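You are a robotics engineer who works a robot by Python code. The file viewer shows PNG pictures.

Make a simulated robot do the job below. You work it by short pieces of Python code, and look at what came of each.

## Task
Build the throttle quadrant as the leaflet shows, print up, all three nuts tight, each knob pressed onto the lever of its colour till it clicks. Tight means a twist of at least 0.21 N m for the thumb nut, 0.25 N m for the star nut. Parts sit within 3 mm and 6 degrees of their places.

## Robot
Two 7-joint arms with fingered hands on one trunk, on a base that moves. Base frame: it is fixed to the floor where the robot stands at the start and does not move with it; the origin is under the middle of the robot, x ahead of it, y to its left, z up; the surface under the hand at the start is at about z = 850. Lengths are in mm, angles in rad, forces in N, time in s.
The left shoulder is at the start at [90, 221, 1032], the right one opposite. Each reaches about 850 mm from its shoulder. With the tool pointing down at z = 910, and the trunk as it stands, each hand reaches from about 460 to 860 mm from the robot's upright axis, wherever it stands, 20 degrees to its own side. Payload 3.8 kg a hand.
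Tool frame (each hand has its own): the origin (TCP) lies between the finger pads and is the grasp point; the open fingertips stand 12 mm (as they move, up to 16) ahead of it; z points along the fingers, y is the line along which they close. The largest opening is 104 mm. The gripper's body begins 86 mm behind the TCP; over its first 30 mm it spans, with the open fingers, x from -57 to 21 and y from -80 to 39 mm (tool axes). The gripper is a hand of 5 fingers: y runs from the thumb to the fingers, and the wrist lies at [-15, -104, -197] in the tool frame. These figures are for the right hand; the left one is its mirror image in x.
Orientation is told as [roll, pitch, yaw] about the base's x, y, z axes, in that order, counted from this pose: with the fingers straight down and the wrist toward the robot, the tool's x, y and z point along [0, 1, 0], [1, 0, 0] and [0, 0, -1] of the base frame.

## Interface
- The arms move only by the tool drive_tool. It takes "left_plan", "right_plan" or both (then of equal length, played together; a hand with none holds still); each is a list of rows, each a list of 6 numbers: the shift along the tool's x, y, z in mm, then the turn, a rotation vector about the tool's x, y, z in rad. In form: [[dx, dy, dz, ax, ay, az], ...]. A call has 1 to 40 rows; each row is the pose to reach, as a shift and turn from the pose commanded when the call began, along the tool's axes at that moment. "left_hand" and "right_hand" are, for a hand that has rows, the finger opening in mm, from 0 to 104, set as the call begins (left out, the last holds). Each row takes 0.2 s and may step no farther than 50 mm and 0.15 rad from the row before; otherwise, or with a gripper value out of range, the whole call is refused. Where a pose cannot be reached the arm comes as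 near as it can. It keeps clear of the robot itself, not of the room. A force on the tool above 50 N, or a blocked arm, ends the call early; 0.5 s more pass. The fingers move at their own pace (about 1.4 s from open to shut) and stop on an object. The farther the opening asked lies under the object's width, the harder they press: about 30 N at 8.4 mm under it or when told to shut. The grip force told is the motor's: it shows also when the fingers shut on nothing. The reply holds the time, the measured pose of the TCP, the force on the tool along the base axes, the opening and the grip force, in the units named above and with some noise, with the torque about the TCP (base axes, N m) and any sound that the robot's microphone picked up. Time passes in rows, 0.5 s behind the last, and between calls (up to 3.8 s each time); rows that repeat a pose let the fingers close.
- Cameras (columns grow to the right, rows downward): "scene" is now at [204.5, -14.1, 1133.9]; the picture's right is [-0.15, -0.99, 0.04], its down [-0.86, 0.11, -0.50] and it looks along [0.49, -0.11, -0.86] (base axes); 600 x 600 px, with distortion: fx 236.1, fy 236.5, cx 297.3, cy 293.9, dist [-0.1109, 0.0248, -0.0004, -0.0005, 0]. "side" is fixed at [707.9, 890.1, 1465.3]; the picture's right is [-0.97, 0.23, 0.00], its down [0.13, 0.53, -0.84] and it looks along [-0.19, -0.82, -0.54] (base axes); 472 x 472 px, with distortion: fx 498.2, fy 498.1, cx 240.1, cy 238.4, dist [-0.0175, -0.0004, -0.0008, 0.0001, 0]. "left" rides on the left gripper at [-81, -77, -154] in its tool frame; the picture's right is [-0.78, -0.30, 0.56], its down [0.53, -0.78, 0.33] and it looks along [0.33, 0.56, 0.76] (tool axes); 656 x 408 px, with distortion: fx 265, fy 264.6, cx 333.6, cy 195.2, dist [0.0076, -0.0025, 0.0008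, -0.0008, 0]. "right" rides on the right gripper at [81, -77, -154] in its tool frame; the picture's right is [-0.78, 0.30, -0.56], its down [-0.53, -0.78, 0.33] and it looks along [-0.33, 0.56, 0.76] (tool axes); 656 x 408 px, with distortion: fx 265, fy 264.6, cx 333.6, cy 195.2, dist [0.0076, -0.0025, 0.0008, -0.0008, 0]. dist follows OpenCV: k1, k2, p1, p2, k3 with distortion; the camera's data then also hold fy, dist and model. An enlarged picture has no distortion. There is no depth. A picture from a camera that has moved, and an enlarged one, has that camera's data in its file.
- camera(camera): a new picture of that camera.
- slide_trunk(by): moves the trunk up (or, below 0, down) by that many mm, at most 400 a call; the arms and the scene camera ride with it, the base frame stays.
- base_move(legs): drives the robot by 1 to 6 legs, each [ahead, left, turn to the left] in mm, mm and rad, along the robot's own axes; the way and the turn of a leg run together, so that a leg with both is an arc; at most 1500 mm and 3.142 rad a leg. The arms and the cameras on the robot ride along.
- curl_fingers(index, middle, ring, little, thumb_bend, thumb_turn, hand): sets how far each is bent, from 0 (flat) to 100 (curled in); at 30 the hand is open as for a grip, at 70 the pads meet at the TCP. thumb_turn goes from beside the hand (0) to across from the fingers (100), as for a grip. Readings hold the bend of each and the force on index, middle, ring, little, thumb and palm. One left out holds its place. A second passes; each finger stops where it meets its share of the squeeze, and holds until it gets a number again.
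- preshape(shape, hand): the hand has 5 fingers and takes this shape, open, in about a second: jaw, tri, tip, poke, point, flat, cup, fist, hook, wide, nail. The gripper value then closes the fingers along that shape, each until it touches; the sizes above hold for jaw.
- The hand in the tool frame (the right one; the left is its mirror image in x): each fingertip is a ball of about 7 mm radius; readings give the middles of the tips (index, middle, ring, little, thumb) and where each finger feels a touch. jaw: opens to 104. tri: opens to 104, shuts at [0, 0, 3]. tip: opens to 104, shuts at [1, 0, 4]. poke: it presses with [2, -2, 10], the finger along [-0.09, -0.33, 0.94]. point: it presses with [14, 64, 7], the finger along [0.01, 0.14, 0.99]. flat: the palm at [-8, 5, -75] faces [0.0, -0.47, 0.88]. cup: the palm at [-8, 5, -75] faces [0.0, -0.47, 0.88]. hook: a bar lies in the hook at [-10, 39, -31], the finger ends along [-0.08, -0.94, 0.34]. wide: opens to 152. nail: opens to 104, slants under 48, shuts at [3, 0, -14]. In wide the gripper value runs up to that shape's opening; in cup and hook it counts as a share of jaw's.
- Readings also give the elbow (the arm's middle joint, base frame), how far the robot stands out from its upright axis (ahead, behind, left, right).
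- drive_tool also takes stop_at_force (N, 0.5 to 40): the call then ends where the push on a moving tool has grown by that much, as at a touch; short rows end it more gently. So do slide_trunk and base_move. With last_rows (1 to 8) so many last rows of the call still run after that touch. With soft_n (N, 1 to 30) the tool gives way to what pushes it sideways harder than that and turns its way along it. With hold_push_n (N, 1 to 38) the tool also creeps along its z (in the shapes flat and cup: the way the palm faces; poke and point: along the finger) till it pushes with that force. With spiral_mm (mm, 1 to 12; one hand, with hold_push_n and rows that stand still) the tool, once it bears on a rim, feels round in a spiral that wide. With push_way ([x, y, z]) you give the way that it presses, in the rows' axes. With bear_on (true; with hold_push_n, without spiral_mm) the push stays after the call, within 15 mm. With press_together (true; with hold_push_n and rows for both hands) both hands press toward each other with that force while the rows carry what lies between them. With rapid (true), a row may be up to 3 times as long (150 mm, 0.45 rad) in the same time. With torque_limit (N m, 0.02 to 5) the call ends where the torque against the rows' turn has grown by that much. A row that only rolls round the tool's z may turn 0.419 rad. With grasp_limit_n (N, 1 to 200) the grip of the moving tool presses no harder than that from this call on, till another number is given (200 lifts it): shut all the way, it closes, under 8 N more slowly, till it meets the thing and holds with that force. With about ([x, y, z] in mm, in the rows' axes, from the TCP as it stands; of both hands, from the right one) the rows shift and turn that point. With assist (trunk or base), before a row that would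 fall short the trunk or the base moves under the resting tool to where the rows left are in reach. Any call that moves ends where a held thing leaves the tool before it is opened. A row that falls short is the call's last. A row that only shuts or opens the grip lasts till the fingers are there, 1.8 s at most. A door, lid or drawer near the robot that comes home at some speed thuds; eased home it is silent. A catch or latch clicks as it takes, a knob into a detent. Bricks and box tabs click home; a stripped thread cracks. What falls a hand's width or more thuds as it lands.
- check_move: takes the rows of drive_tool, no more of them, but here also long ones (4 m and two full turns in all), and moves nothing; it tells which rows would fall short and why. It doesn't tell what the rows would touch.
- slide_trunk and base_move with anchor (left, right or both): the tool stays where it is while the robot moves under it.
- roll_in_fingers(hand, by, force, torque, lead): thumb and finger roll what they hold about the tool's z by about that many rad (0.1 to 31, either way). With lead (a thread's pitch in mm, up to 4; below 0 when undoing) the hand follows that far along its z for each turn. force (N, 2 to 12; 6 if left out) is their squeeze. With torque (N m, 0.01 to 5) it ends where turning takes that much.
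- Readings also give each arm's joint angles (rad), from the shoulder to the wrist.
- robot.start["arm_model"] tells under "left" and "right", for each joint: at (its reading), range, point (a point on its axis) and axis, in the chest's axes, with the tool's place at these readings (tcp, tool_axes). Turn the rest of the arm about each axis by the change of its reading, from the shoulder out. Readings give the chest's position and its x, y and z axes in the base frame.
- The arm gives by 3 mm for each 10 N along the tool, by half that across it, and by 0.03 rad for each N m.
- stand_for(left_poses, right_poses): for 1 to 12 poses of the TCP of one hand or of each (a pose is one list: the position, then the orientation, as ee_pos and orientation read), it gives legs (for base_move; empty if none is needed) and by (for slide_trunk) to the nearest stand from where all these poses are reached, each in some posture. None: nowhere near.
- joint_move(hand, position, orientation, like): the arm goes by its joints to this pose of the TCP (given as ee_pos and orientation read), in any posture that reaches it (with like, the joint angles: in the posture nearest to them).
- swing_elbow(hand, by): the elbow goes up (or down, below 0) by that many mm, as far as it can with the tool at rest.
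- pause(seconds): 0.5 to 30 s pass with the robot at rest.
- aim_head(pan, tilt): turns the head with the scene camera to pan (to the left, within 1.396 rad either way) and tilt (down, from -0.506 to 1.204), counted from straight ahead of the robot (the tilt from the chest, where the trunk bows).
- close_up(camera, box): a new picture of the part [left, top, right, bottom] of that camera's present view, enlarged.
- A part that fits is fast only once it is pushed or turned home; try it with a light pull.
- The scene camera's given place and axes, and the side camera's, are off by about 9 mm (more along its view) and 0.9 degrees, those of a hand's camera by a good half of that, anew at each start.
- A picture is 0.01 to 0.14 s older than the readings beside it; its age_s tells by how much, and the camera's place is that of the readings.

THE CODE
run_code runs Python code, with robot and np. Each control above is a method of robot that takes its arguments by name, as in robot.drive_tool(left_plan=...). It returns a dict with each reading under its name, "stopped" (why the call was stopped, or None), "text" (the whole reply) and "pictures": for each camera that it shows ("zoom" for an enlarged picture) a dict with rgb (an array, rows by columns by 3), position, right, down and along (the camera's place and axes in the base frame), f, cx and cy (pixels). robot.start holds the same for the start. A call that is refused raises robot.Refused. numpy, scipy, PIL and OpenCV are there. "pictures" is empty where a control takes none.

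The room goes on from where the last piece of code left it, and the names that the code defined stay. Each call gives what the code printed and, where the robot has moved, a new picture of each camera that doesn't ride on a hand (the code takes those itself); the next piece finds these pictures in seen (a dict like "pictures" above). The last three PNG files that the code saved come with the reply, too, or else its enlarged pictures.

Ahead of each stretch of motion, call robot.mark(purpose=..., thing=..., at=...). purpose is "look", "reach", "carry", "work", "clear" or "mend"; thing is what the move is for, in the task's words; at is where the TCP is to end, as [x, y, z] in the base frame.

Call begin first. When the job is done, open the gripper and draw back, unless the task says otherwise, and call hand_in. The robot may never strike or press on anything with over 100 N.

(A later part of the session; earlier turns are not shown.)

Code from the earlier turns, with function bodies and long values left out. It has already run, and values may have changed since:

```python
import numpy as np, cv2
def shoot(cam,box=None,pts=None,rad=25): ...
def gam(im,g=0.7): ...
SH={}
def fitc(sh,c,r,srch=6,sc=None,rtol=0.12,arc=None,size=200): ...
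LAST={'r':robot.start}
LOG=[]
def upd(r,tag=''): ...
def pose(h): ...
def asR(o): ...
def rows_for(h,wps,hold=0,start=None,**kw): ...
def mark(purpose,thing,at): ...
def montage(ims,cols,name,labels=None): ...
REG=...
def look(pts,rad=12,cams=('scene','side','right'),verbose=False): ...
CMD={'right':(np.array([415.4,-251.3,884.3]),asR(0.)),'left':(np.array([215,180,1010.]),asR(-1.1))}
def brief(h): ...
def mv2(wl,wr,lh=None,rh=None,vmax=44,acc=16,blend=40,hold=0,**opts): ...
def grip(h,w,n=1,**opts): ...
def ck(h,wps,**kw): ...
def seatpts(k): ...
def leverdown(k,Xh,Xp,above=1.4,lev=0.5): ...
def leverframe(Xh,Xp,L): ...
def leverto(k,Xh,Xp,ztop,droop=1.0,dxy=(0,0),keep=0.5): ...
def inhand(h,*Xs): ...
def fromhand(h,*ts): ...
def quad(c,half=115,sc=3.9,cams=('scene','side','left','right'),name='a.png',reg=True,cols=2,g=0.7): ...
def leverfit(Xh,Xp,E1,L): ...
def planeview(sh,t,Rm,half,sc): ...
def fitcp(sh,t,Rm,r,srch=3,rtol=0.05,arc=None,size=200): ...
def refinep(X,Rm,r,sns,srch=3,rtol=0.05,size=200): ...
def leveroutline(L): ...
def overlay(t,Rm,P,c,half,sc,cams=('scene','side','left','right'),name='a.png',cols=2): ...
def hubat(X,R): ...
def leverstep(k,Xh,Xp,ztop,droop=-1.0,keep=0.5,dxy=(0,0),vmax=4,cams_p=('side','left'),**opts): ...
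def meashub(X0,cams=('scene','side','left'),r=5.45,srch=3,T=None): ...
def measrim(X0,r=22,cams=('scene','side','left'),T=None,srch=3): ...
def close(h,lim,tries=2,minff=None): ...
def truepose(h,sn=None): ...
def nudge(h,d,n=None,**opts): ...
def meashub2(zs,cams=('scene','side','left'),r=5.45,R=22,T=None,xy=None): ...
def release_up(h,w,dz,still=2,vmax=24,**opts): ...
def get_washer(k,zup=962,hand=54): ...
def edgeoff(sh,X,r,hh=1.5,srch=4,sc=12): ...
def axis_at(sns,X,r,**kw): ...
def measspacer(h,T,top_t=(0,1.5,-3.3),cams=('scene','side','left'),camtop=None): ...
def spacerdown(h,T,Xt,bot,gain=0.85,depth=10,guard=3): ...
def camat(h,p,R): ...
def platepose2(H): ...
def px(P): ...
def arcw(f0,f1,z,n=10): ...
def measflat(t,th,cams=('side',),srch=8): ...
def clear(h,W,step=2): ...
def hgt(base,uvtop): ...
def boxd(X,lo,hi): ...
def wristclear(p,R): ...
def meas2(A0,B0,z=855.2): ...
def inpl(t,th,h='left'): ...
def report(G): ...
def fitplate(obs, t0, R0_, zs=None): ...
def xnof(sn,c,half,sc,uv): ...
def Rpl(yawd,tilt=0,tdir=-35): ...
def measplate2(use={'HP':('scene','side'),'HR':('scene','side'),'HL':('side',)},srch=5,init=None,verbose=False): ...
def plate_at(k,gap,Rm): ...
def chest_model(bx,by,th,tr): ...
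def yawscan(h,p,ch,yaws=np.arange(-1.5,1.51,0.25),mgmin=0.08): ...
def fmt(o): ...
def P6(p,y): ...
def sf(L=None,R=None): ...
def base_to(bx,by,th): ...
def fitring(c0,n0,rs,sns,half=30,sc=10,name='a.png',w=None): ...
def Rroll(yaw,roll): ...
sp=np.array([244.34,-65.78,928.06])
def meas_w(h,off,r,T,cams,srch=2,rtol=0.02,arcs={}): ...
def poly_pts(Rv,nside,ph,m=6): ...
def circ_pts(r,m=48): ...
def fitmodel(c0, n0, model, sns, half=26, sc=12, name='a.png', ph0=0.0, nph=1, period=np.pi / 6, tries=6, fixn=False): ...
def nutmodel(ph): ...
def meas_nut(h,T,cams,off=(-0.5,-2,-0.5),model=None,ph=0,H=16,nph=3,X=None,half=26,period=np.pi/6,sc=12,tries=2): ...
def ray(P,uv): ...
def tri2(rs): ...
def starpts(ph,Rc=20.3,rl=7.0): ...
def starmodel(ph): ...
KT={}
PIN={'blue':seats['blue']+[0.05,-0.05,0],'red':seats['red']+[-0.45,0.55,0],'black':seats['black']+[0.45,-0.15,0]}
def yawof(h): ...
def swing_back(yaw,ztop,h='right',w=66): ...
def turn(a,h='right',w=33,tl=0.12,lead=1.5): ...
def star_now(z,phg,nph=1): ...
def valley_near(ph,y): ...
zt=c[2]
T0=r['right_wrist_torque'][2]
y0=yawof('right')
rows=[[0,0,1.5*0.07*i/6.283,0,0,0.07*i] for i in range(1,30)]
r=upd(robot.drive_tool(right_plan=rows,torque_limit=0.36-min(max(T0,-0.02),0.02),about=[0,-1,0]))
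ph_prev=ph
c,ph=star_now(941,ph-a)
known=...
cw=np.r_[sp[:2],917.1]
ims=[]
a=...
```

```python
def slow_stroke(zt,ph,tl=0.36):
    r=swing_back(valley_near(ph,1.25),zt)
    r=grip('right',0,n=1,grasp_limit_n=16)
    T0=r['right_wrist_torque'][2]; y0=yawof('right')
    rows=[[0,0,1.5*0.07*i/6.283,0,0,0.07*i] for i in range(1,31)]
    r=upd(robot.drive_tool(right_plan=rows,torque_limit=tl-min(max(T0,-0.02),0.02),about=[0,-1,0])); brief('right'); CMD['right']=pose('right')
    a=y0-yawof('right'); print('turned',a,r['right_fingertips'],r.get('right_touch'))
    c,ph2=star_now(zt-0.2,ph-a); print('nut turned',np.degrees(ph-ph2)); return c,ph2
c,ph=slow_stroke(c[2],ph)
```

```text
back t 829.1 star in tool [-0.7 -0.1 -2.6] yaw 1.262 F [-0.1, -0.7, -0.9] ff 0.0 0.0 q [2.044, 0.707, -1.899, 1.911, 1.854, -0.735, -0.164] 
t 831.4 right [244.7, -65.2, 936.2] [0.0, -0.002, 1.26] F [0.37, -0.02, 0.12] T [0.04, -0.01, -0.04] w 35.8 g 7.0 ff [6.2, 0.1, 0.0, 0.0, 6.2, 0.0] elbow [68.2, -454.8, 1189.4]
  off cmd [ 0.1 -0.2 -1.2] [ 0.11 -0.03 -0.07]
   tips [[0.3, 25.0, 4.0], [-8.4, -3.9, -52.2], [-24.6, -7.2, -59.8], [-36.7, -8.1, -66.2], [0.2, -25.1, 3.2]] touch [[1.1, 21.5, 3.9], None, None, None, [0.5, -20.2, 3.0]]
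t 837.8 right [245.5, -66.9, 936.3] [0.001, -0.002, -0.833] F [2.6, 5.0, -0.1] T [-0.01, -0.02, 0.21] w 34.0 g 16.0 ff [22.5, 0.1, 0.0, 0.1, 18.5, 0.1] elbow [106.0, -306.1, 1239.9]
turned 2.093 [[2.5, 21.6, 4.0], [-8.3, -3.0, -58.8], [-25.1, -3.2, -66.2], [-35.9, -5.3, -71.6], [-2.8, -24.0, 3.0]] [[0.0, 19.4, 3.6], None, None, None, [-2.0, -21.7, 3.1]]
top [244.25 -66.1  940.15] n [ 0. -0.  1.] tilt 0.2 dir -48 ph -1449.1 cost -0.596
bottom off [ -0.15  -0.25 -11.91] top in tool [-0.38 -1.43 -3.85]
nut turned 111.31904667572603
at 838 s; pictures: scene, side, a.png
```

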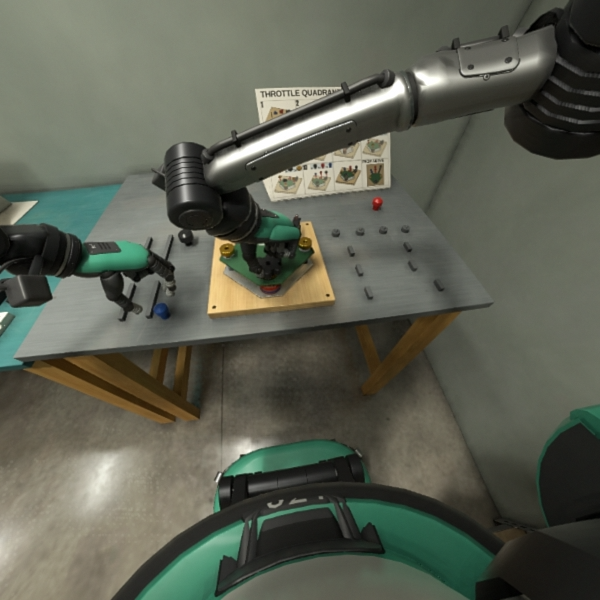

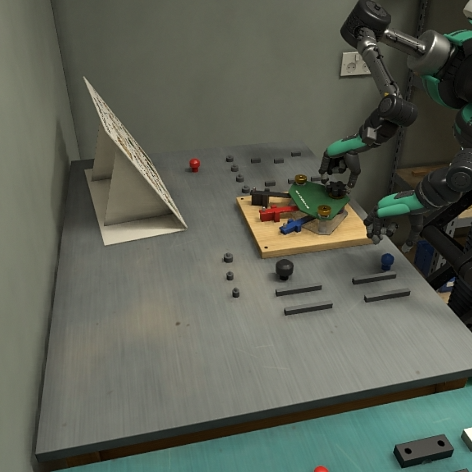

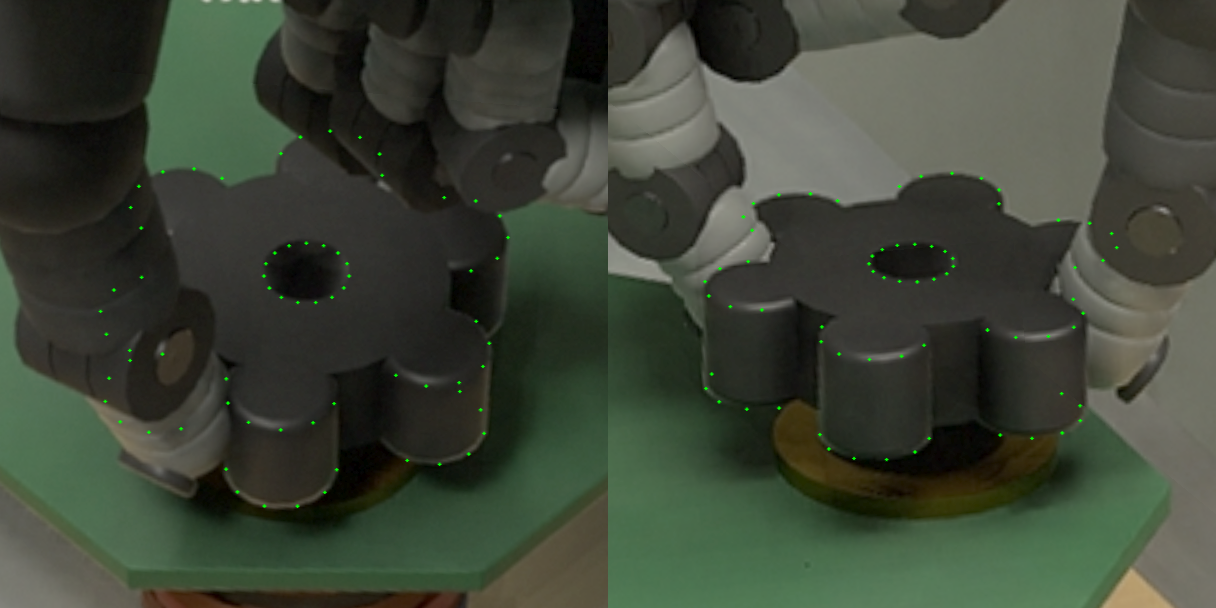

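```python
rows=[[0,0,0,0,0,0.04*i] for i in range(1,13)]
print(robot.check_move(right_plan=rows)['text'].split('\n')[0][:300])
y0=yawof('right')
r=upd(robot.drive_tool(right_plan=rows,torque_limit=0.16,about=[0,-1,0])); brief('right'); CMD['right']=pose('right')
a=y0-yawof('right'); print('turned',a,r['right_fingertips'],r.get('right_touch'),r['right_joint angles'])
c,ph2=star_now(940.1,ph-a*0.7); print('nut turned',np.degrees(ph-ph2)); ph=ph2
```

```text
every row is in reach
t 841.6 right [247.1, -66.0, 936.5] [0.009, -0.005, -1.303] F [1.6, 2.6, -0.2] T [0.06, 0.0, 0.23] w 29.5 g 16.0 ff [26.8, 0.0, 0.0, 0.0, 22.7, 0.0] elbow [111.8, -270.4, 1224.1]
  STOPPED: stopped in row 12 (right hand): the torque grew by the amount asked; the commanded pose is now the measured one
  > stopped in row 12 (right hand): the torque grew by the amount asked; the commanded pose is now the measured one
turned 0.47 [[1.7, 19.6, 3.2], [-8.3, -3.0, -58.8], [-25.1, -3.2, -66.2], [-35.9, -5.3, -71.6], [-5.9, -25.0, 2.3]] [[0.0, 19.2, 5.3], None, None, None, [-3.1, -21.3, 3.5]] [2.093, 0.051, -1.944, 1.55, 1.667, -1.829, 2.681]
top [244.26 -65.9  940.04] n [ 0. -0.  1.] tilt 0.0 dir -83 ph -1475.6 cost -0.595
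bottom off [ -0.08  -0.1  -12.02] top in tool [-2.68 -0.83 -3.57]
nut turned 26.50804418829701
at 842 s; pictures: scene, side, a.png
```

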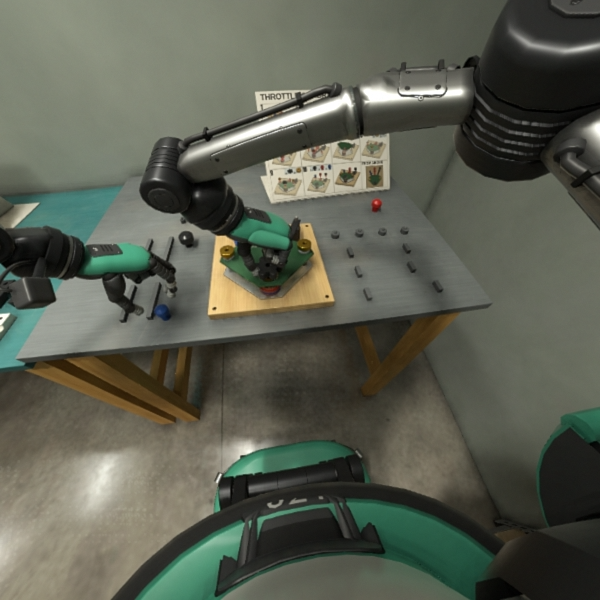

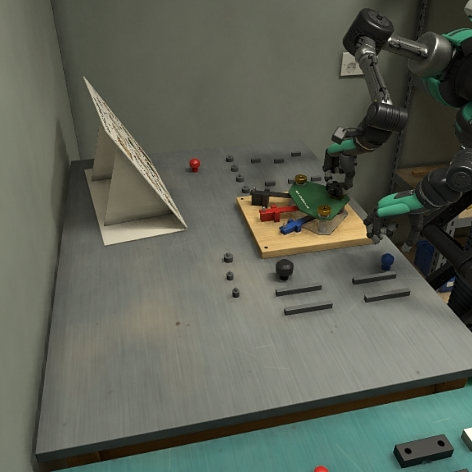

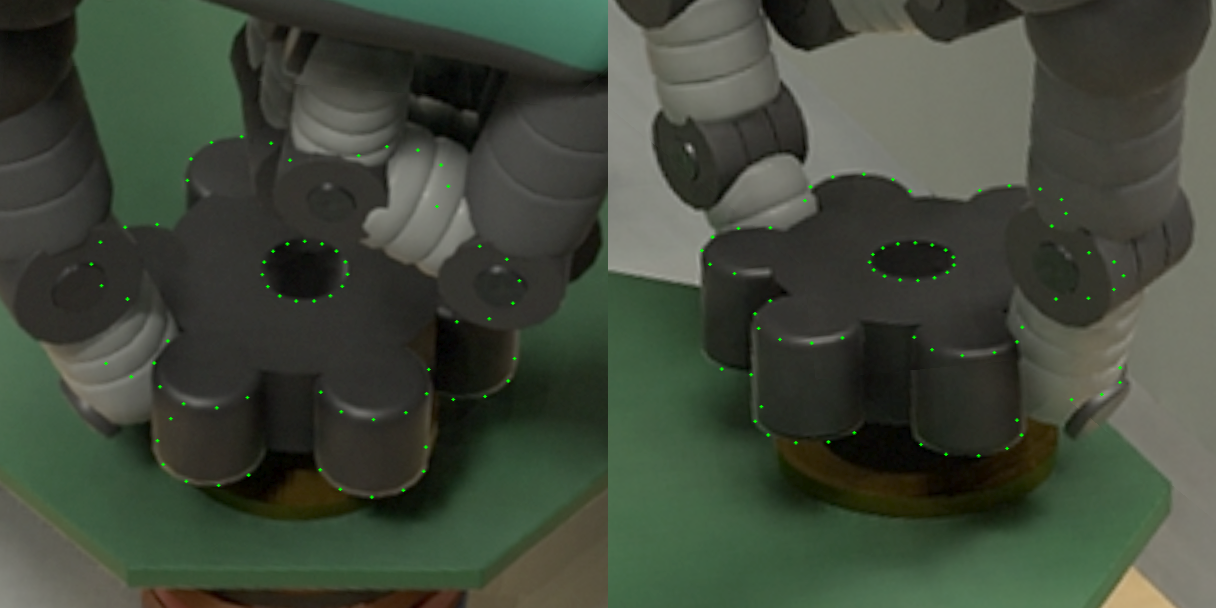

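```python
rows=[[0,0,0,0,0,a] for a in (0.03,0.06,0.085,0.1)]
y0=yawof('right')
r=upd(robot.drive_tool(right_plan=rows,about=[-1.5,-1,0])); brief('right'); CMD['right']=pose('right')
a=y0-yawof('right'); print('turned',a,r['right_fingertips'],r.get('right_touch'),r['right_joint angles'])
c,ph2=star_now(940.1,ph-a*0.3); print('nut turned',np.degrees(ph-ph2)); ph=ph2
```

```text
t 842.7 right [247.9, -66.9, 936.5] [0.01, -0.007, -1.399] F [3.1, 3.6, 0.2] T [-0.01, -0.1, 0.37] w 29.0 g 16.0 ff [28.1, 0.0, 0.0, 0.0, 23.4, 0.1] elbow [112.0, -262.7, 1220.2]
turned 0.09600000000000009 [[2.7, 20.2, 3.7], [-8.3, -3.0, -58.8], [-25.1, -3.2, -66.2], [-35.9, -5.3, -71.6], [-7.7, -23.7, 1.9]] [[0.2, 20.0, 5.9], None, None, None, [-6.3, -22.0, 2.9]] [2.077, 0.033, -1.941, 1.496, 1.703, -1.862, 2.744]
top [244.28 -66.07 939.97] n [-0. -0.  1.] tilt 0.0 dir -117 ph -1475.8 cost -0.585
bottom off [ -0.05  -0.28 -12.09] top in tool [-3.39 -1.41 -3.51]
nut turned 0.1945649512925766
at 843 s; pictures: scene, side, a.png
```

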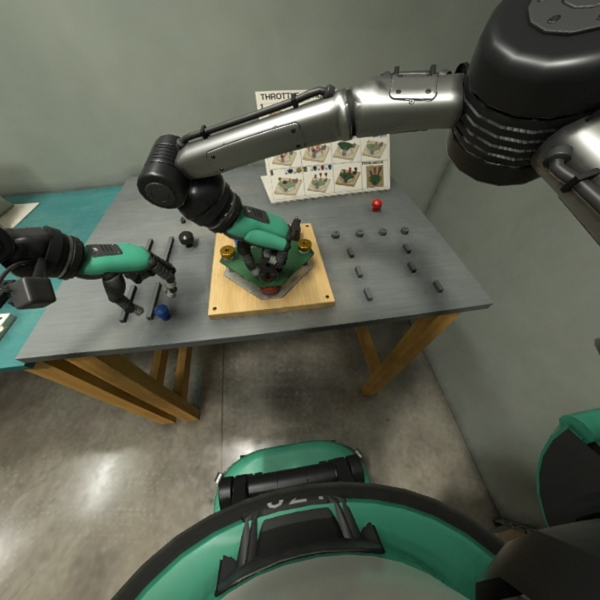

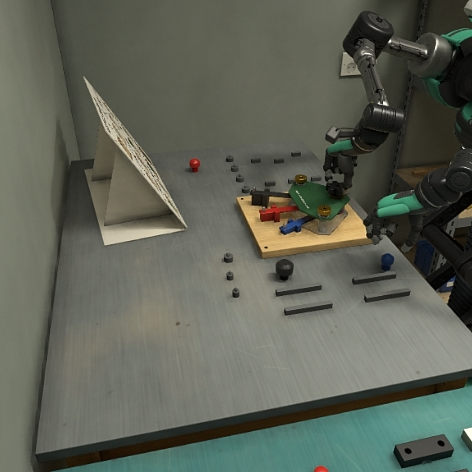

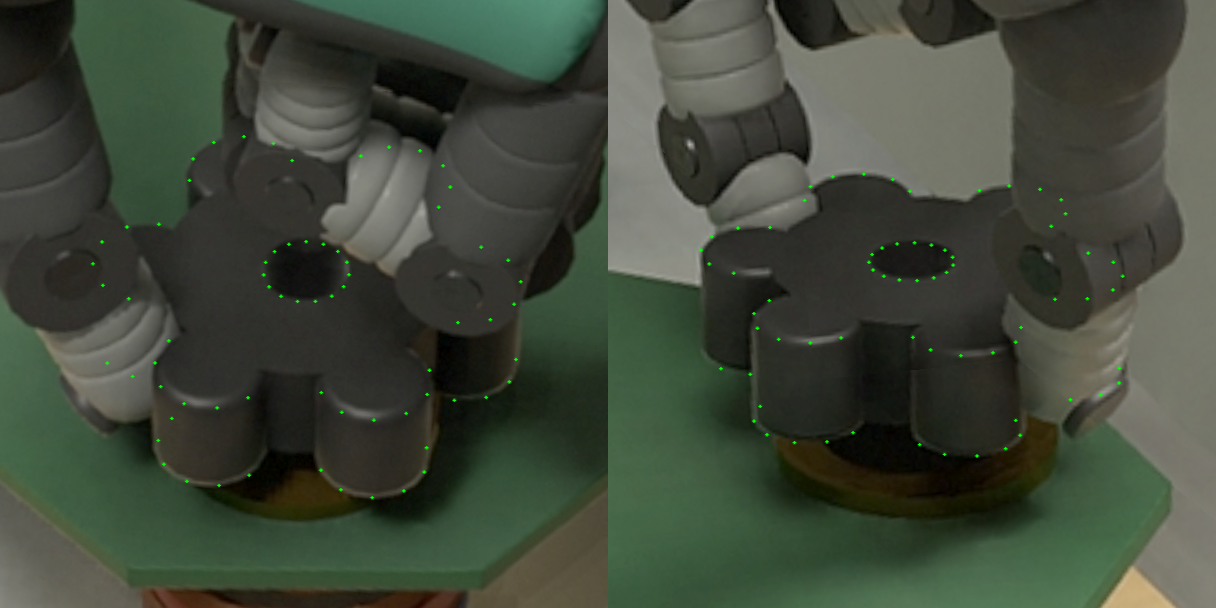

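```python
pc,Rc=CMD['right']
mark('clear','star nut',[262,-90,985])
W=[(pc+[0,0,25],Rc,0.6),(np.array([262,-90,985.]),asR(-1.1))]
rows=[[0.]*6]*2+rows_for('right',W,start=CMD['right'],vmax=30,acc=12,blend=10)
r=upd(robot.drive_tool(right_plan=rows,right_hand=66)); brief('right'); CMD['right']=pose('right'); CMD['left']=pose('left')
c,ph2=star_now(940.1,ph); print('nut turned',np.degrees(ph-ph2)); STAR=(c,ph2)
RB=asR(-0.907); RR_=asR(-0.3)
tB=np.r_[KT['blue'][:2]-(RB@np.array([0.3,-0.2,0]))[:2],876.5]
tR=np.r_[KT['red'][:2]-(RR_@np.array([0.3,-0.2,0]))[:2],878.0]
WL=[(np.r_[tB[:2],900],RB),(tB,RB)]
WR=[(np.r_[490,-365,955],asR(-0.4)),(np.r_[tR[:2],918],RR_),(tR,RR_,0.7)]
clear('right',WR,2); _=ck('right',WR); _=ck('left',WL)
```

```text
t 846.3 right [261.9, -90.9, 981.9] [-0.001, 0.003, -1.112] F [0.6, 0.2, 1.0] T [0.04, 0.0, -0.01] w 64.6 g 0.1 ff [0.0, 0.0, 0.0, 0.0, 0.0, 0.0] elbow [94.8, -305.2, 1260.8]
top [244.2  -65.86 940.2 ] n [-0. -0.  1.] tilt 0.1 dir -123 ph -1475.2 cost -0.731
bottom off [ -0.12  -0.05 -11.86] top in tool [ -4.74 -30.16  41.8 ]
nut turned -0.5325468595528502
0 tcp [267. -96. 981.] wrist [ 206.  -11. 1179.] cam [ 304.    9. 1135.] err 0.0 mg 0.31 elbow [  90. -303. 1277.]
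2 tcp [ 304. -141.  977.] wrist [ 234.  -63. 1174.] cam [ 329.  -32. 1131.] err 0.0 mg 0.39 elbow [  88. -342. 1270.]
4 tcp [ 357. -205.  971.] wrist [ 275. -140. 1168.] cam [ 364.  -94. 1125.] err 0.0 mg 0.49 elbow [  83. -398. 1240.]
6 tcp [ 411. -270.  964.] wrist [ 319. -219. 1161.] cam [ 398. -159. 1118.] err 0.0 mg 0.61 elbow [  75. -436. 1206.]
8 tcp [ 464. -334.  958.] wrist [ 365. -299. 1155.] cam [ 433. -227. 1112.] err 0.0 mg 0.72 elbow [  73. -451. 1176.]
10 tcp [ 515. -394.  931.] wrist [ 412. -374. 1128.] cam [ 469. -292. 1085.] err 0.0 mg 0.86 elbow [  88. -433. 1143.]
12 tcp [ 529. -410.  885.] wrist [ 426. -394. 1082.] cam [ 480. -310. 1039.] err 0.0 mg 0.67 elbow [  98. -413. 1114.]
13 tcp [ 529. -410.  878.] wrist [ 426. -394. 1075.] cam [ 480. -310. 1032.] err 0.0 mg 0.66 elbow [  98. -412. 1108.]
[ 1.64  0.55 -1.59  0.69  1.23 -0.9   0.58]
14 rows: every row is in reach
4 rows: every row is in reach
at 846 s; pictures: scene, side, a.png
```

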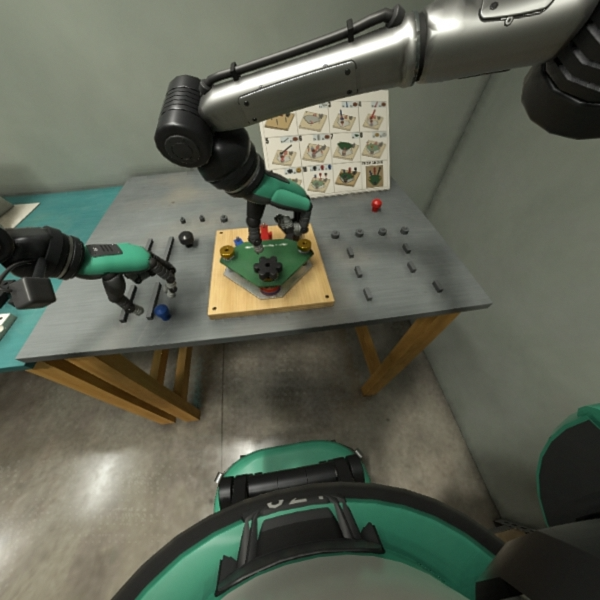

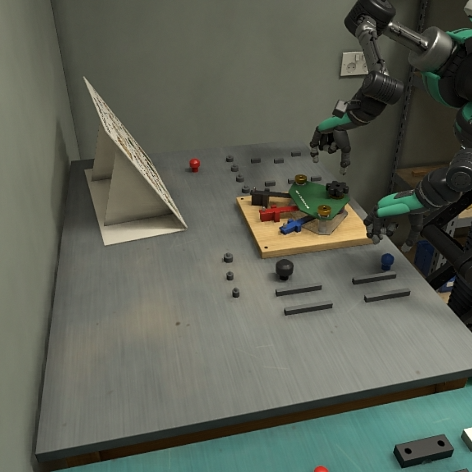

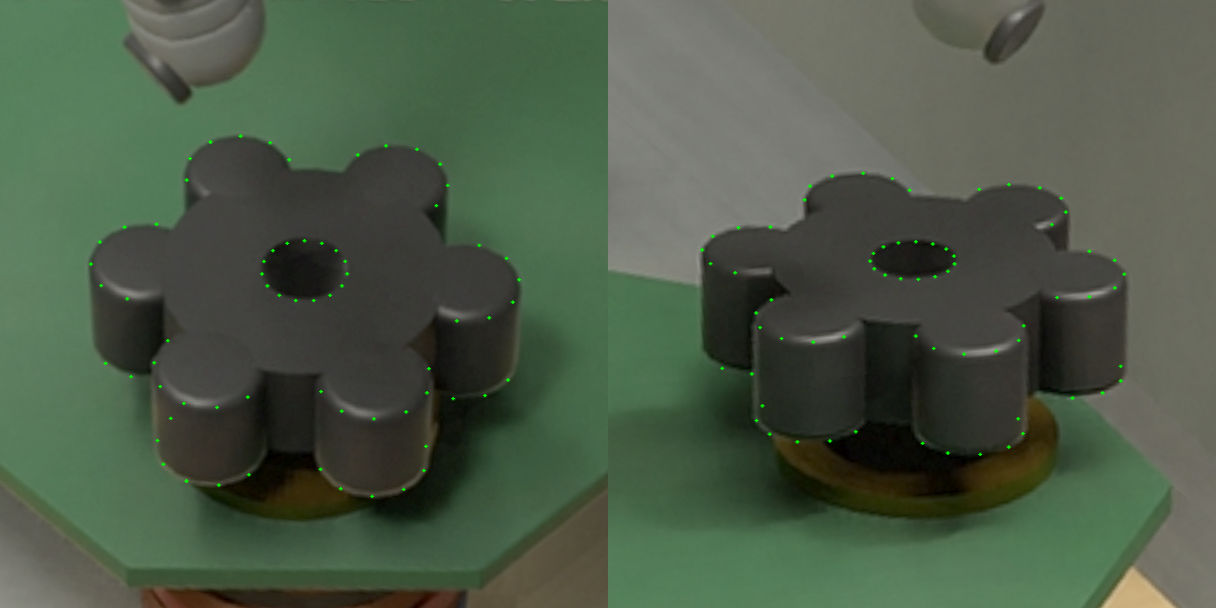

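```python
mark('reach','red knob (right hand) and blue knob (left hand)',tR)
r=upd(robot.preshape(shape='tri',hand='right')); brief('right')
mv2(WL,WR,rh=48)
def knob_in_hand(h,k,r0):
    SH['t'+h]=shoot(h,pts=[KT[k]],rad=35); p,R=pose(h)
    Y,rr,xn,v=fitc(SH['t'+h],KT[k],r0,srch=4,rtol=0.05,size=300); print(h,k,'by hand cam',(R.T@(Y-p)).round(2),'r %.2f'%rr,'by reading',(R.T@(KT[k]-p)).round(2),LAST['r'][h+'_fingertips'])
    return [v,gam(SH['t'+h].facing(KT[k]-[0,0,12],37.5,4)[0])]
ims=knob_in_hand('left','blue',6.1)+knob_in_hand('right','red',7.9)
montage(ims,4,'a.png')
```

```text
t 847.2 right [261.9, -91.0, 981.7] [-0.001, 0.002, -1.114] F [-0.2, 0.8, -0.1] T [0.01, 0.0, 0.0] w 95.0 g 0.1 ff [0.1, 0.1, 0.0, 0.1, 0.1, 0.0] elbow [96.8, -306.8, 1263.2]
t 851.2 left [215.9, 147.8, 876.4] [0.001, 0.004, -0.907] F [1.0, 1.4, 0.5] T [0.02, 0.0, -0.01] w 44.3 g 0.0 ff [0.0, 0.0, 0.0, 0.1, 0.1, 0.1] elbow [-96.4, 439.2, 1109.8]
  off cmd [-0.3 -1.2 -0.1] [ 0.22  0.1  -0.  ]
t 851.2 right [529.2, -409.0, 880.7] [0.002, 0.002, -0.298] F [0.1, -0.1, 0.5] T [0.01, -0.01, 0.0] w 47.0 g 0.0 ff [0.1, 0.1, 0.1, 0.0, 0.1, 0.0] elbow [98.4, -410.3, 1133.2]
  off cmd [-0.2  1.1  2.7] [0.14 0.08 0.11]
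left blue by hand cam [ 2.97 -1.44 -8.43] r 5.89 by reading [ 1.27 -0.95 -8.44] [[-8.5, 29.1, 3.3], [9.5, 29.0, 3.4], [25.3, -6.6, -55.3], [35.8, -8.4, -61.2], [0.6, -29.9, 1.9]]
right red by hand cam [-1.88  1.56 -6.15] r 7.96 by reading [-0.63  0.33 -6.15] [[8.0, 30.1, 3.6], [-9.3, 30.5, 4.6], [-25.7, -7.0, -54.3], [-35.4, -8.0, -61.8], [0.2, -31.4, 3.4]]
at 851 s; pictures: scene, side, a.png
```

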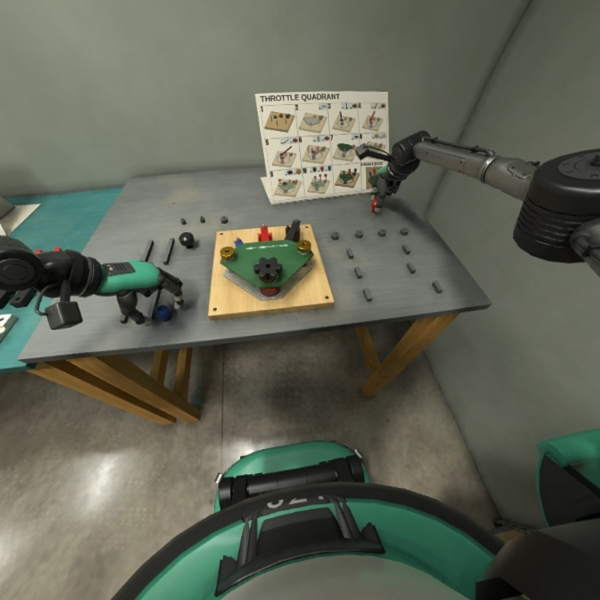

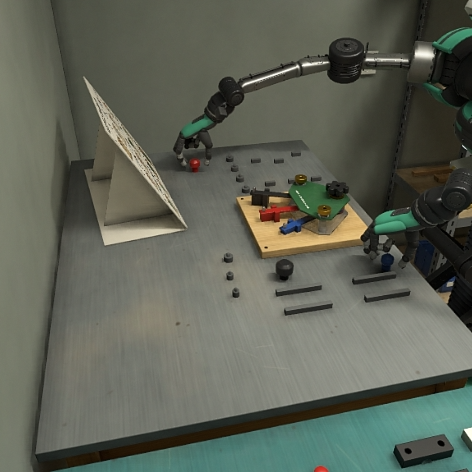

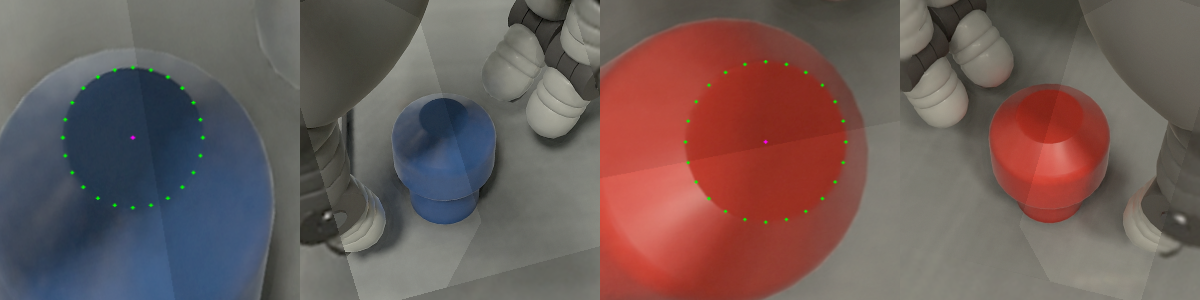

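```python
pcL,RcL=CMD['left']; pcR,RcR=CMD['right']
mv2([(pcL+[0.9,1.9,0],RcL)],[(pcR+[0.5,-1.2,-2.3],RcR)],vmax=2.5,acc=3)
r=upd(robot.drive_tool(left_plan=[[0.]*6],right_plan=[[0.]*6],left_hand=0,right_hand=0,grasp_limit_n=7.5)); brief('left'); brief('right')
print(r.get('left_touch'),r.get('right_touch'))
ims=knob_in_hand('left','blue',6.0)+knob_in_hand('right','red',7.9)
SH['tside']=shoot('side',pts=[KT['blue'],KT['red']],rad=40)
montage(ims+[gam(SH['tside'].facing(KT[k]-[0,0,14],37.5,4)[0]) for k in('blue','red')],4,'a.png')
```

```text
t 851.9 left [215.8, 149.7, 875.5] [0.001, 0.004, -0.907] F [0.4, 0.2, -0.1] T [0.0, 0.0, 0.04] w 44.3 g 0.1 ff [0.1, 0.0, 0.0, 0.0, 0.1, 0.1] elbow [-96.4, 439.2, 1109.8]
  off cmd [-1.3 -1.2 -1. ] [ 0.22  0.1  -0.  ]
t 851.9 right [529.0, -409.7, 878.4] [0.002, 0.001, -0.295] F [0.6, 0.2, -0.1] T [0.01, 0.01, -0.01] w 47.0 g 0.0 ff [0.0, 0.1, 0.0, 0.0, 0.0, 0.0] elbow [100.5, -406.2, 1134.7]
  off cmd [-0.9  1.6  2.7] [0.13 0.02 0.29]
t 853.6 left [215.6, 149.7, 875.7] [0.001, 0.004, -0.907] F [0.16, 0.03, 0.38] T [0.0, -0.02, -0.01] w 21.2 g 3.2 ff [0.6, 0.5, 0.0, 0.0, 1.3, 0.0] elbow [-96.4, 439.2, 1109.8]
t 853.6 right [529.1, -409.8, 878.1] [0.003, 0.001, -0.296] F [0.11, 0.17, 0.03] T [0.0, 0.0, 0.01] w 20.6 g 5.9 ff [4.3, 2.0, 0.0, 0.0, 6.2, 0.0] elbow [100.5, -406.2, 1134.7]
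[[-6.2, 7.7, 4.5], [5.4, 9.2, 4.1], None, None, [1.2, -15.5, 2.8]] [[7.6, 11.8, 4.2], [-6.7, 13.3, 4.4], None, None, [-0.4, -14.8, 3.0]]
left blue by hand cam [ 0.21  5.41 -9.16] r 5.84 by reading [ 0.33  0.73 -9.14] [[-8.4, 14.2, 3.7], [9.1, 15.9, 3.6], [25.3, -6.6, -55.3], [35.8, -8.4, -61.2], [0.0, -22.1, 2.9]]
right red by hand cam [-1.55  0.8  -8.75] r 8.03 by reading [ 0.18  0.19 -8.75] [[9.2, 16.3, 5.4], [-9.3, 18.3, 4.2], [-24.8, -7.4, -59.1], [-36.5, -7.2, -65.2], [0.1, -20.1, 3.4]]
at 854 s; pictures: scene, side, a.png
```

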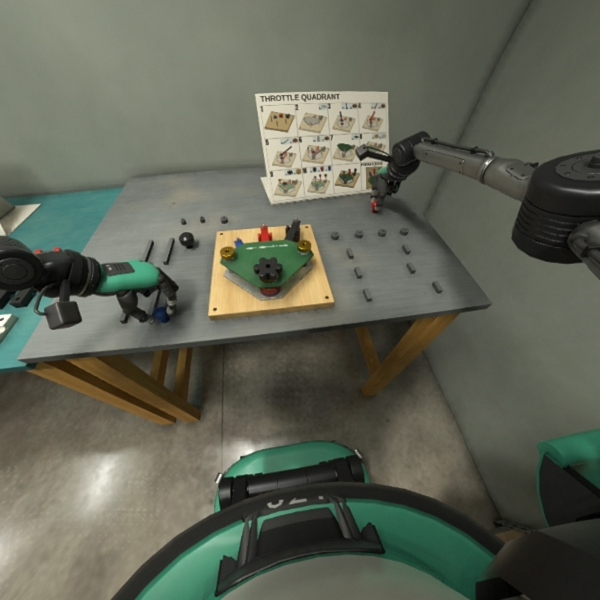

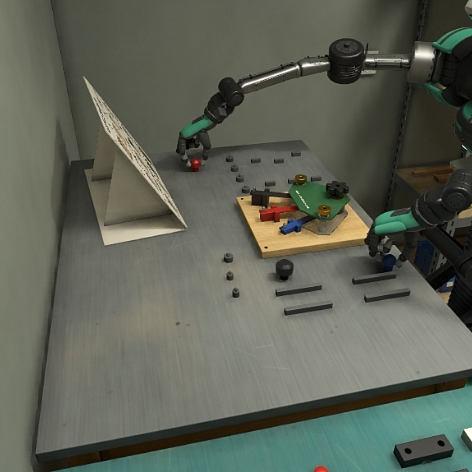

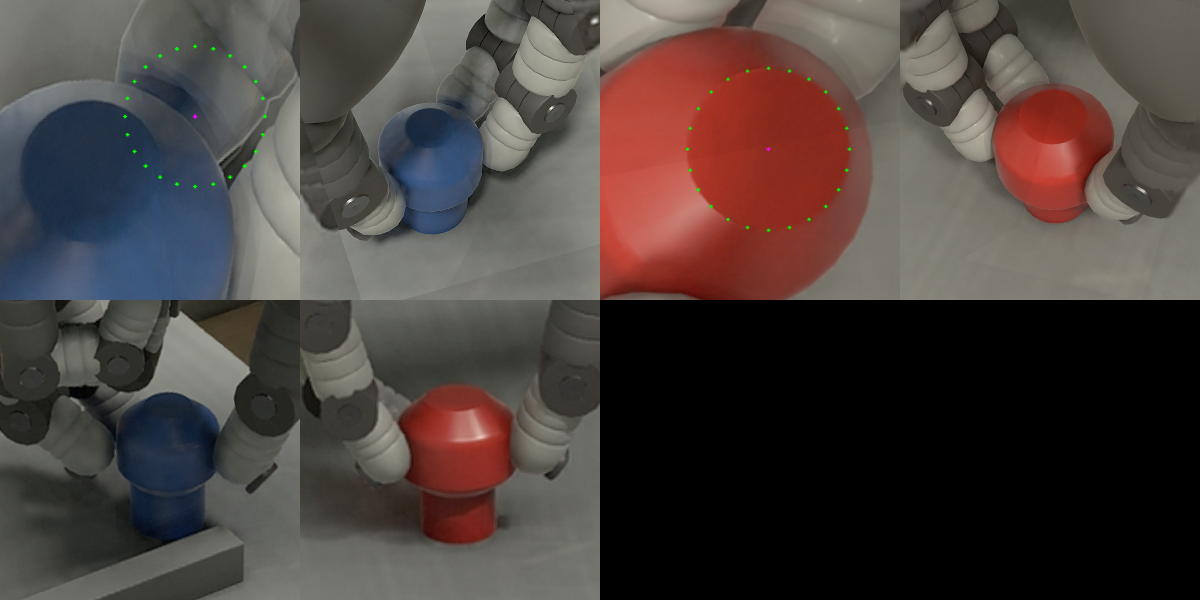

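```python
r=upd(robot.drive_tool(left_plan=[[0.]*6]*2,right_plan=[[0.]*6]*2,left_hand=0,right_hand=0,grasp_limit_n=14)); brief('left'); brief('right')
print(r['left_fingertips'],r.get('left_touch')); print(r['right_fingertips'],r.get('right_touch'))
SH['tside']=shoot('side',pts=[KT['blue'],KT['red']],rad=40); SH['tleft']=shoot('left',pts=[KT['blue']],rad=40); SH['tright']=shoot('right',pts=[KT['red']],rad=40)
montage([gam(SH[s].facing(KT[k]-[0,0,14],37.5,4)[0]) for s,k in(('tside','blue'),('tleft','blue'),('tside','red'),('tright','red'))],4,'a.png')
```

```text
t 854.5 left [215.7, 149.7, 875.7] [0.001, 0.004, -0.907] F [-0.15, 0.03, 0.08] T [0.03, -0.03, -0.01] w 18.2 g 11.5 ff [4.6, 5.5, 0.0, 0.0, 10.2, 0.0] elbow [-95.6, 438.2, 1110.2]
t 854.5 right [529.2, -410.1, 878.3] [0.003, 0.001, -0.296] F [0.08, 0.09, 0.57] T [0.03, 0.0, 0.0] w 19.0 g 12.1 ff [6.8, 4.5, 0.0, 0.0, 11.5, 0.0] elbow [100.5, -406.2, 1134.7]
[[-8.8, 13.4, 3.5], [8.9, 12.6, 3.8], [25.3, -5.3, -62.6], [36.9, -7.3, -68.4], [0.4, -20.3, 3.3]] [[-7.1, 7.9, 3.8], [7.2, 9.5, 4.1], None, None, [0.4, -14.3, 3.2]]
[[9.2, 17.0, 4.9], [-8.7, 16.5, 4.4], [-24.9, -6.3, -65.4], [-37.4, -5.8, -70.3], [0.6, -19.4, 2.8]] [[6.6, 12.0, 5.7], [-7.0, 12.9, 4.1], None, None, [-1.2, -14.7, 2.6]]
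at 854 s; pictures: scene, side, a.png
```

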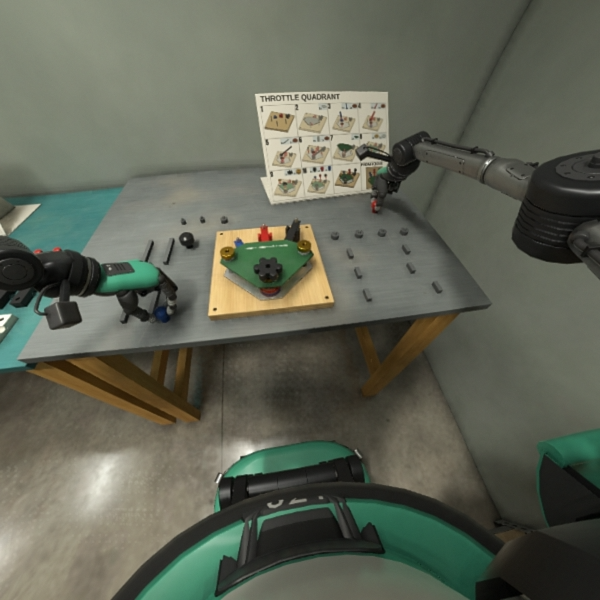

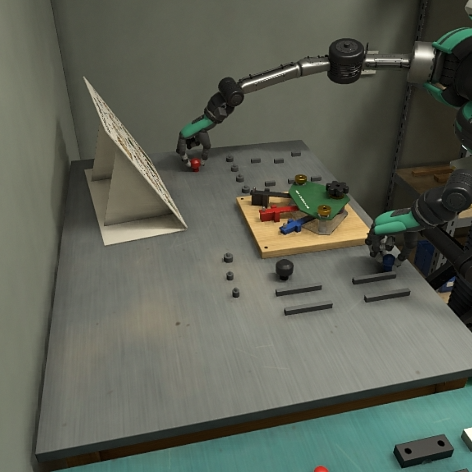

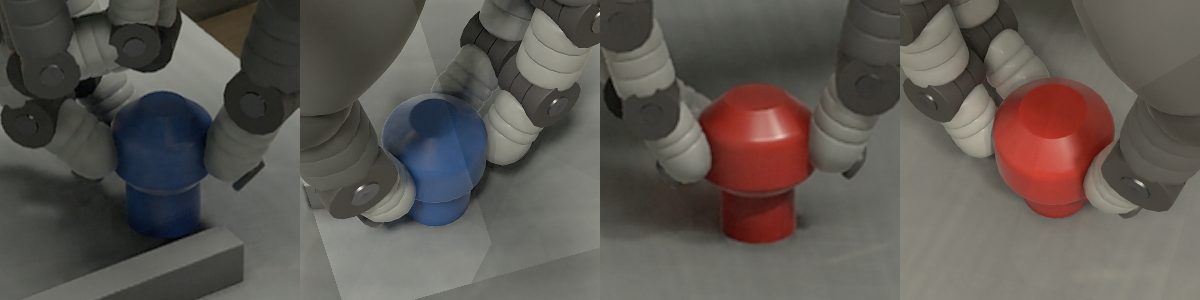

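```python
CMD['left']=pose('left'); CMD['right']=pose('right')
pcL,RcL=CMD['left']; pcR,RcR=CMD['right']
KH={k:KT[k][2]-851.2 for k in KT}; print(KH)
RB=asR(-0.85)
tB=np.r_[PIN['blue'][:2]-(RB@np.array([0.4,-2.0,0]))[:2],926.2]
WL=[(pcL+[0,0,50],RcL,0.6),(np.array([340,95,960.]),RB),(np.r_[tB[:2],950],RB),(tB,RB,0.5)]
WR=[(pcR+[-3,0,50],RcR,0.6),(np.array([450,-300,975.]),asR(-0.4))]
clear('left',WL,3); _=ck('left',WL); _=ck('right',WR)
mark('carry','blue knob (left hand), red knob (right hand)',tB)
mv2(WL,WR,vmax=38,acc=12,blend=25)
KR={'blue':(6.0,13.0,10.0),'red':(7.95,15.0,12.0),'black':(10.9,18.0,14.5)}
def knobmodel(k):
    rt,rh,hc=KR[k]
    return lambda ph:[circ_pts(rt,40)+(0,0),circ_pts(9.0,48)+(-KH[k]+0.3,1)]
REG['scene']=['FR','NL','NR','FL']; REG['left']=['FR','NR','NL','FL']
p,R=pose('left'); X=p+R@np.array([0.4,-2,-9.1])
look([X,X-[0,0,30]],30,('scene','side','left'),verbose=True)
montage([gam(SH['t'+c_].facing(X-[0,0,24],36,7)[0]) for c_ in('scene','side','left')],3,'a.png')
```

```text
{'blue': np.float64(33.6409047087692), 'red': np.float64(35.6457128790023), 'black': np.float64(38.86272245110138)}
0 tcp [216. 150. 883.] wrist [ 164.  240. 1080.] cam [ 105.  160. 1037.] err 0.0 mg 0.35 elbow [ -97.  440. 1111.]
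3 tcp [256. 132. 937.] wrist [ 202.  222. 1134.] cam [ 145.  140. 1091.] err 0.0 mg 0.47 elbow [ -55.  425. 1104.]
6 tcp [355.  66. 957.] wrist [ 298.  154. 1154.] cam [ 243.   70. 1111.] err 0.0 mg 0.87 elbow [  44.  354. 1090.]
9 tcp [392.  -3. 933.] wrist [ 335.   85. 1130.] cam [ 280.    1. 1087.] err 0.0 mg 0.91 elbow [  85.  295. 1080.]
10 tcp [392.  -3. 926.] wrist [ 335.   85. 1123.] cam [ 280.    1. 1080.] err 0.0 mg 0.92 elbow [  85.  295. 1077.]
[ 1.46  0.59 -1.22  1.43  1.37 -1.09 -0.07]
11 rows: every row is in reach
8 rows: every row is in reach
t 856.9 left [365.1, 48.0, 956.4] [-0.008, 0.007, -0.854] F [0.8, 0.5, 0.0] T [-0.01, -0.02, -0.03] w 16.3 g 13.3 ff [5.7, 7.3, 0.0, 0.0, 12.5, 0.1] elbow [58.0, 340.2, 1097.6]
  STOPPED: stopped in row 10 (right hand): the held thing left the tool; the commanded pose is now the measured one
  > heard: thud
  > stopped in row 10 (right hand): the held thing left the tool; the commanded pose is now the measured one
  (cmd reset; off [-26.9  51.5  30.2] )
t 856.9 right [474.6, -333.8, 961.3] [0.001, -0.005, -0.37] F [-0.9, -0.4, 0.4] T [-0.02, 0.06, 0.01] w 0.0 g 0.1 ff [0.1, 0.0, 0.0, 0.0, 0.0, 0.0] elbow [72.1, -442.2, 1203.7]
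  STOPPED: stopped in row 10 (right hand): the held thing left the tool; the commanded pose is now the measured one
  > heard: thud
  > stopped in row 10 (right hand): the held thing left the tool; the commanded pose is now the measured one
  (cmd reset; off [ 24.6 -33.8 -13.7] )
tscene err [-0.26  0.28 -0.32] [ 0.04 -0.   -0.02] {'FR': (0.5, 0.0), 'NL': (0.4, 0.1), 'NR': (0.3, 0.0), 'FL': (0.5, 0.0)}
tleft err [ 2.56 -0.81  0.43] [0.04 0.04 0.1 ] {'FR': (5.0, 1.8), 'NR': (2.6, 0.2), 'NL': (2.3, 0.9), 'FL': (3.0, 0.1)}
at 857 s; pictures: scene, side, a.png
```

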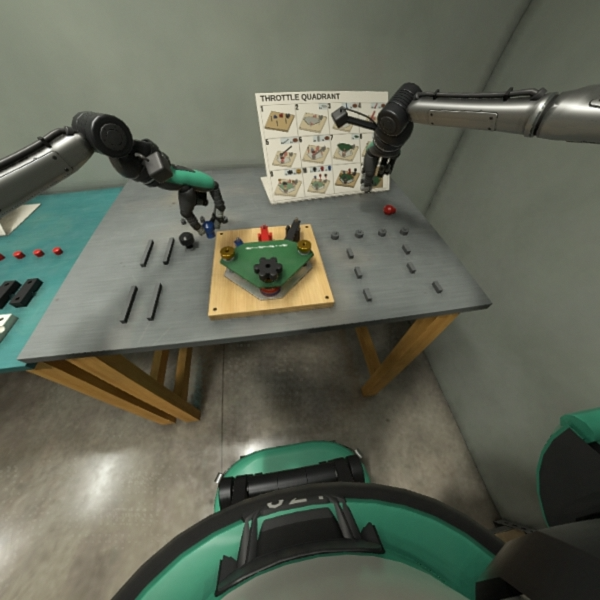

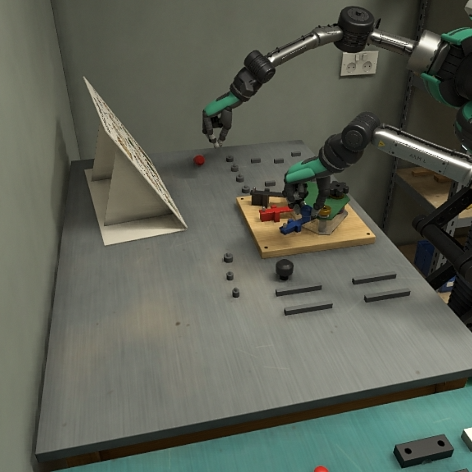

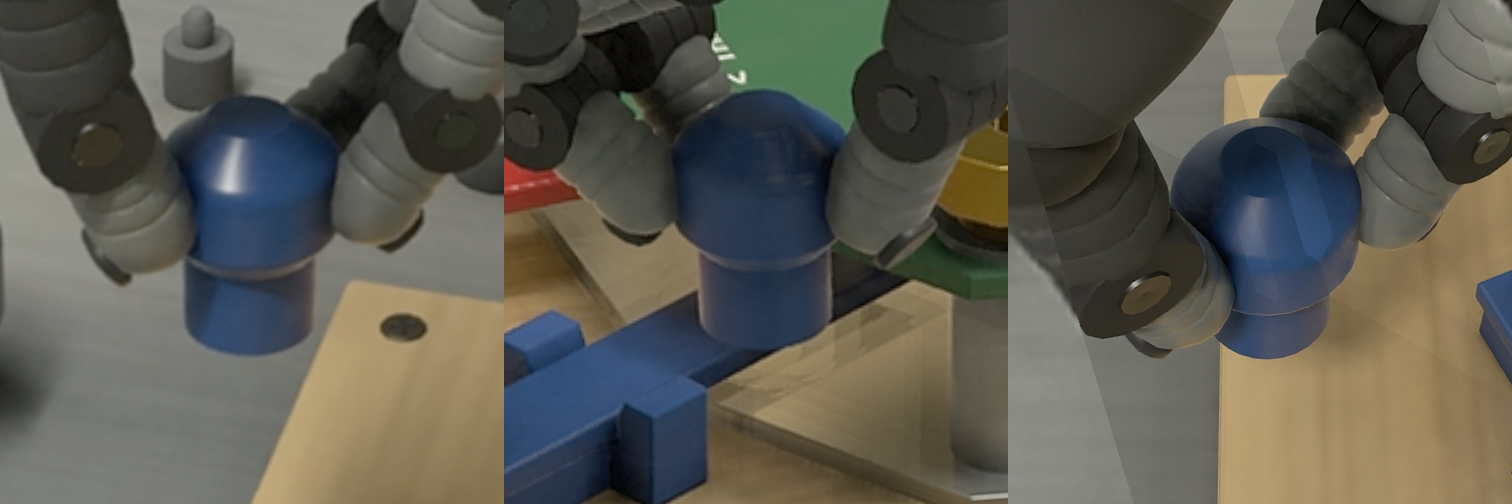

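```python
P1=robot.close_up(camera='scene',box=[360,185,420,235])['pictures']['zoom']; P2=robot.close_up(camera='side',box=[175,135,230,185])['pictures']['zoom']
montage([gam(cv2.resize(P1['rgb'],(600,600))),gam(cv2.resize(P2['rgb'],(600,600)))],2,'a.png')
def redc(P):
    im=P['rgb'].astype(int); m=(im[...,0]>1.8*im[...,1])&(im[...,0]>50); v,u=np.nonzero(m); return u.mean(),v.mean()
X,e=tri2([ray(P1,redc(P1)),ray(P2,redc(P2))]); print(X,e)
print(LAST['r']['text'][-700:])
```

```text
[ 509.29 -458.2   861.99] [np.float64(2.3596922462236454), np.float64(2.3596922462235916)]
 -7.1, -55.6], [-35.6, -8.5, -62.0], [0.6, -8.9, 2.4]]
right_joint angles: [2.086, 0.648, -2.098, 1.251, 1.367, -1.009, 1.086]
right_elbow: [72.1, -442.2, 1203.7]
left joints allow a turn about the tool's z of: [1.396, -2.967]
right joints allow a turn about the tool's z of: [1.047, -1.396]
trunk travel left (down, up): [-213.0, 243.0]
robot x, y, heading: [-221.0, -65.3, 0.005]
stands out: [739.0, 391.0, 481.0, 453.0]
chest position: [-208.4, -63.8, 1138.7]
chest axes: [[0.9879, 0.0022, -0.155], [-0.0024, 1.0, -0.0009], [0.155, 0.0013, 0.9879]]
head pan, tilt: [-0.154, 0.763]
heard: thud
stopped in row 10 (right hand): the held thing left the tool; the commanded pose is now the measured one
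at 857 s; pictures: a.png
```

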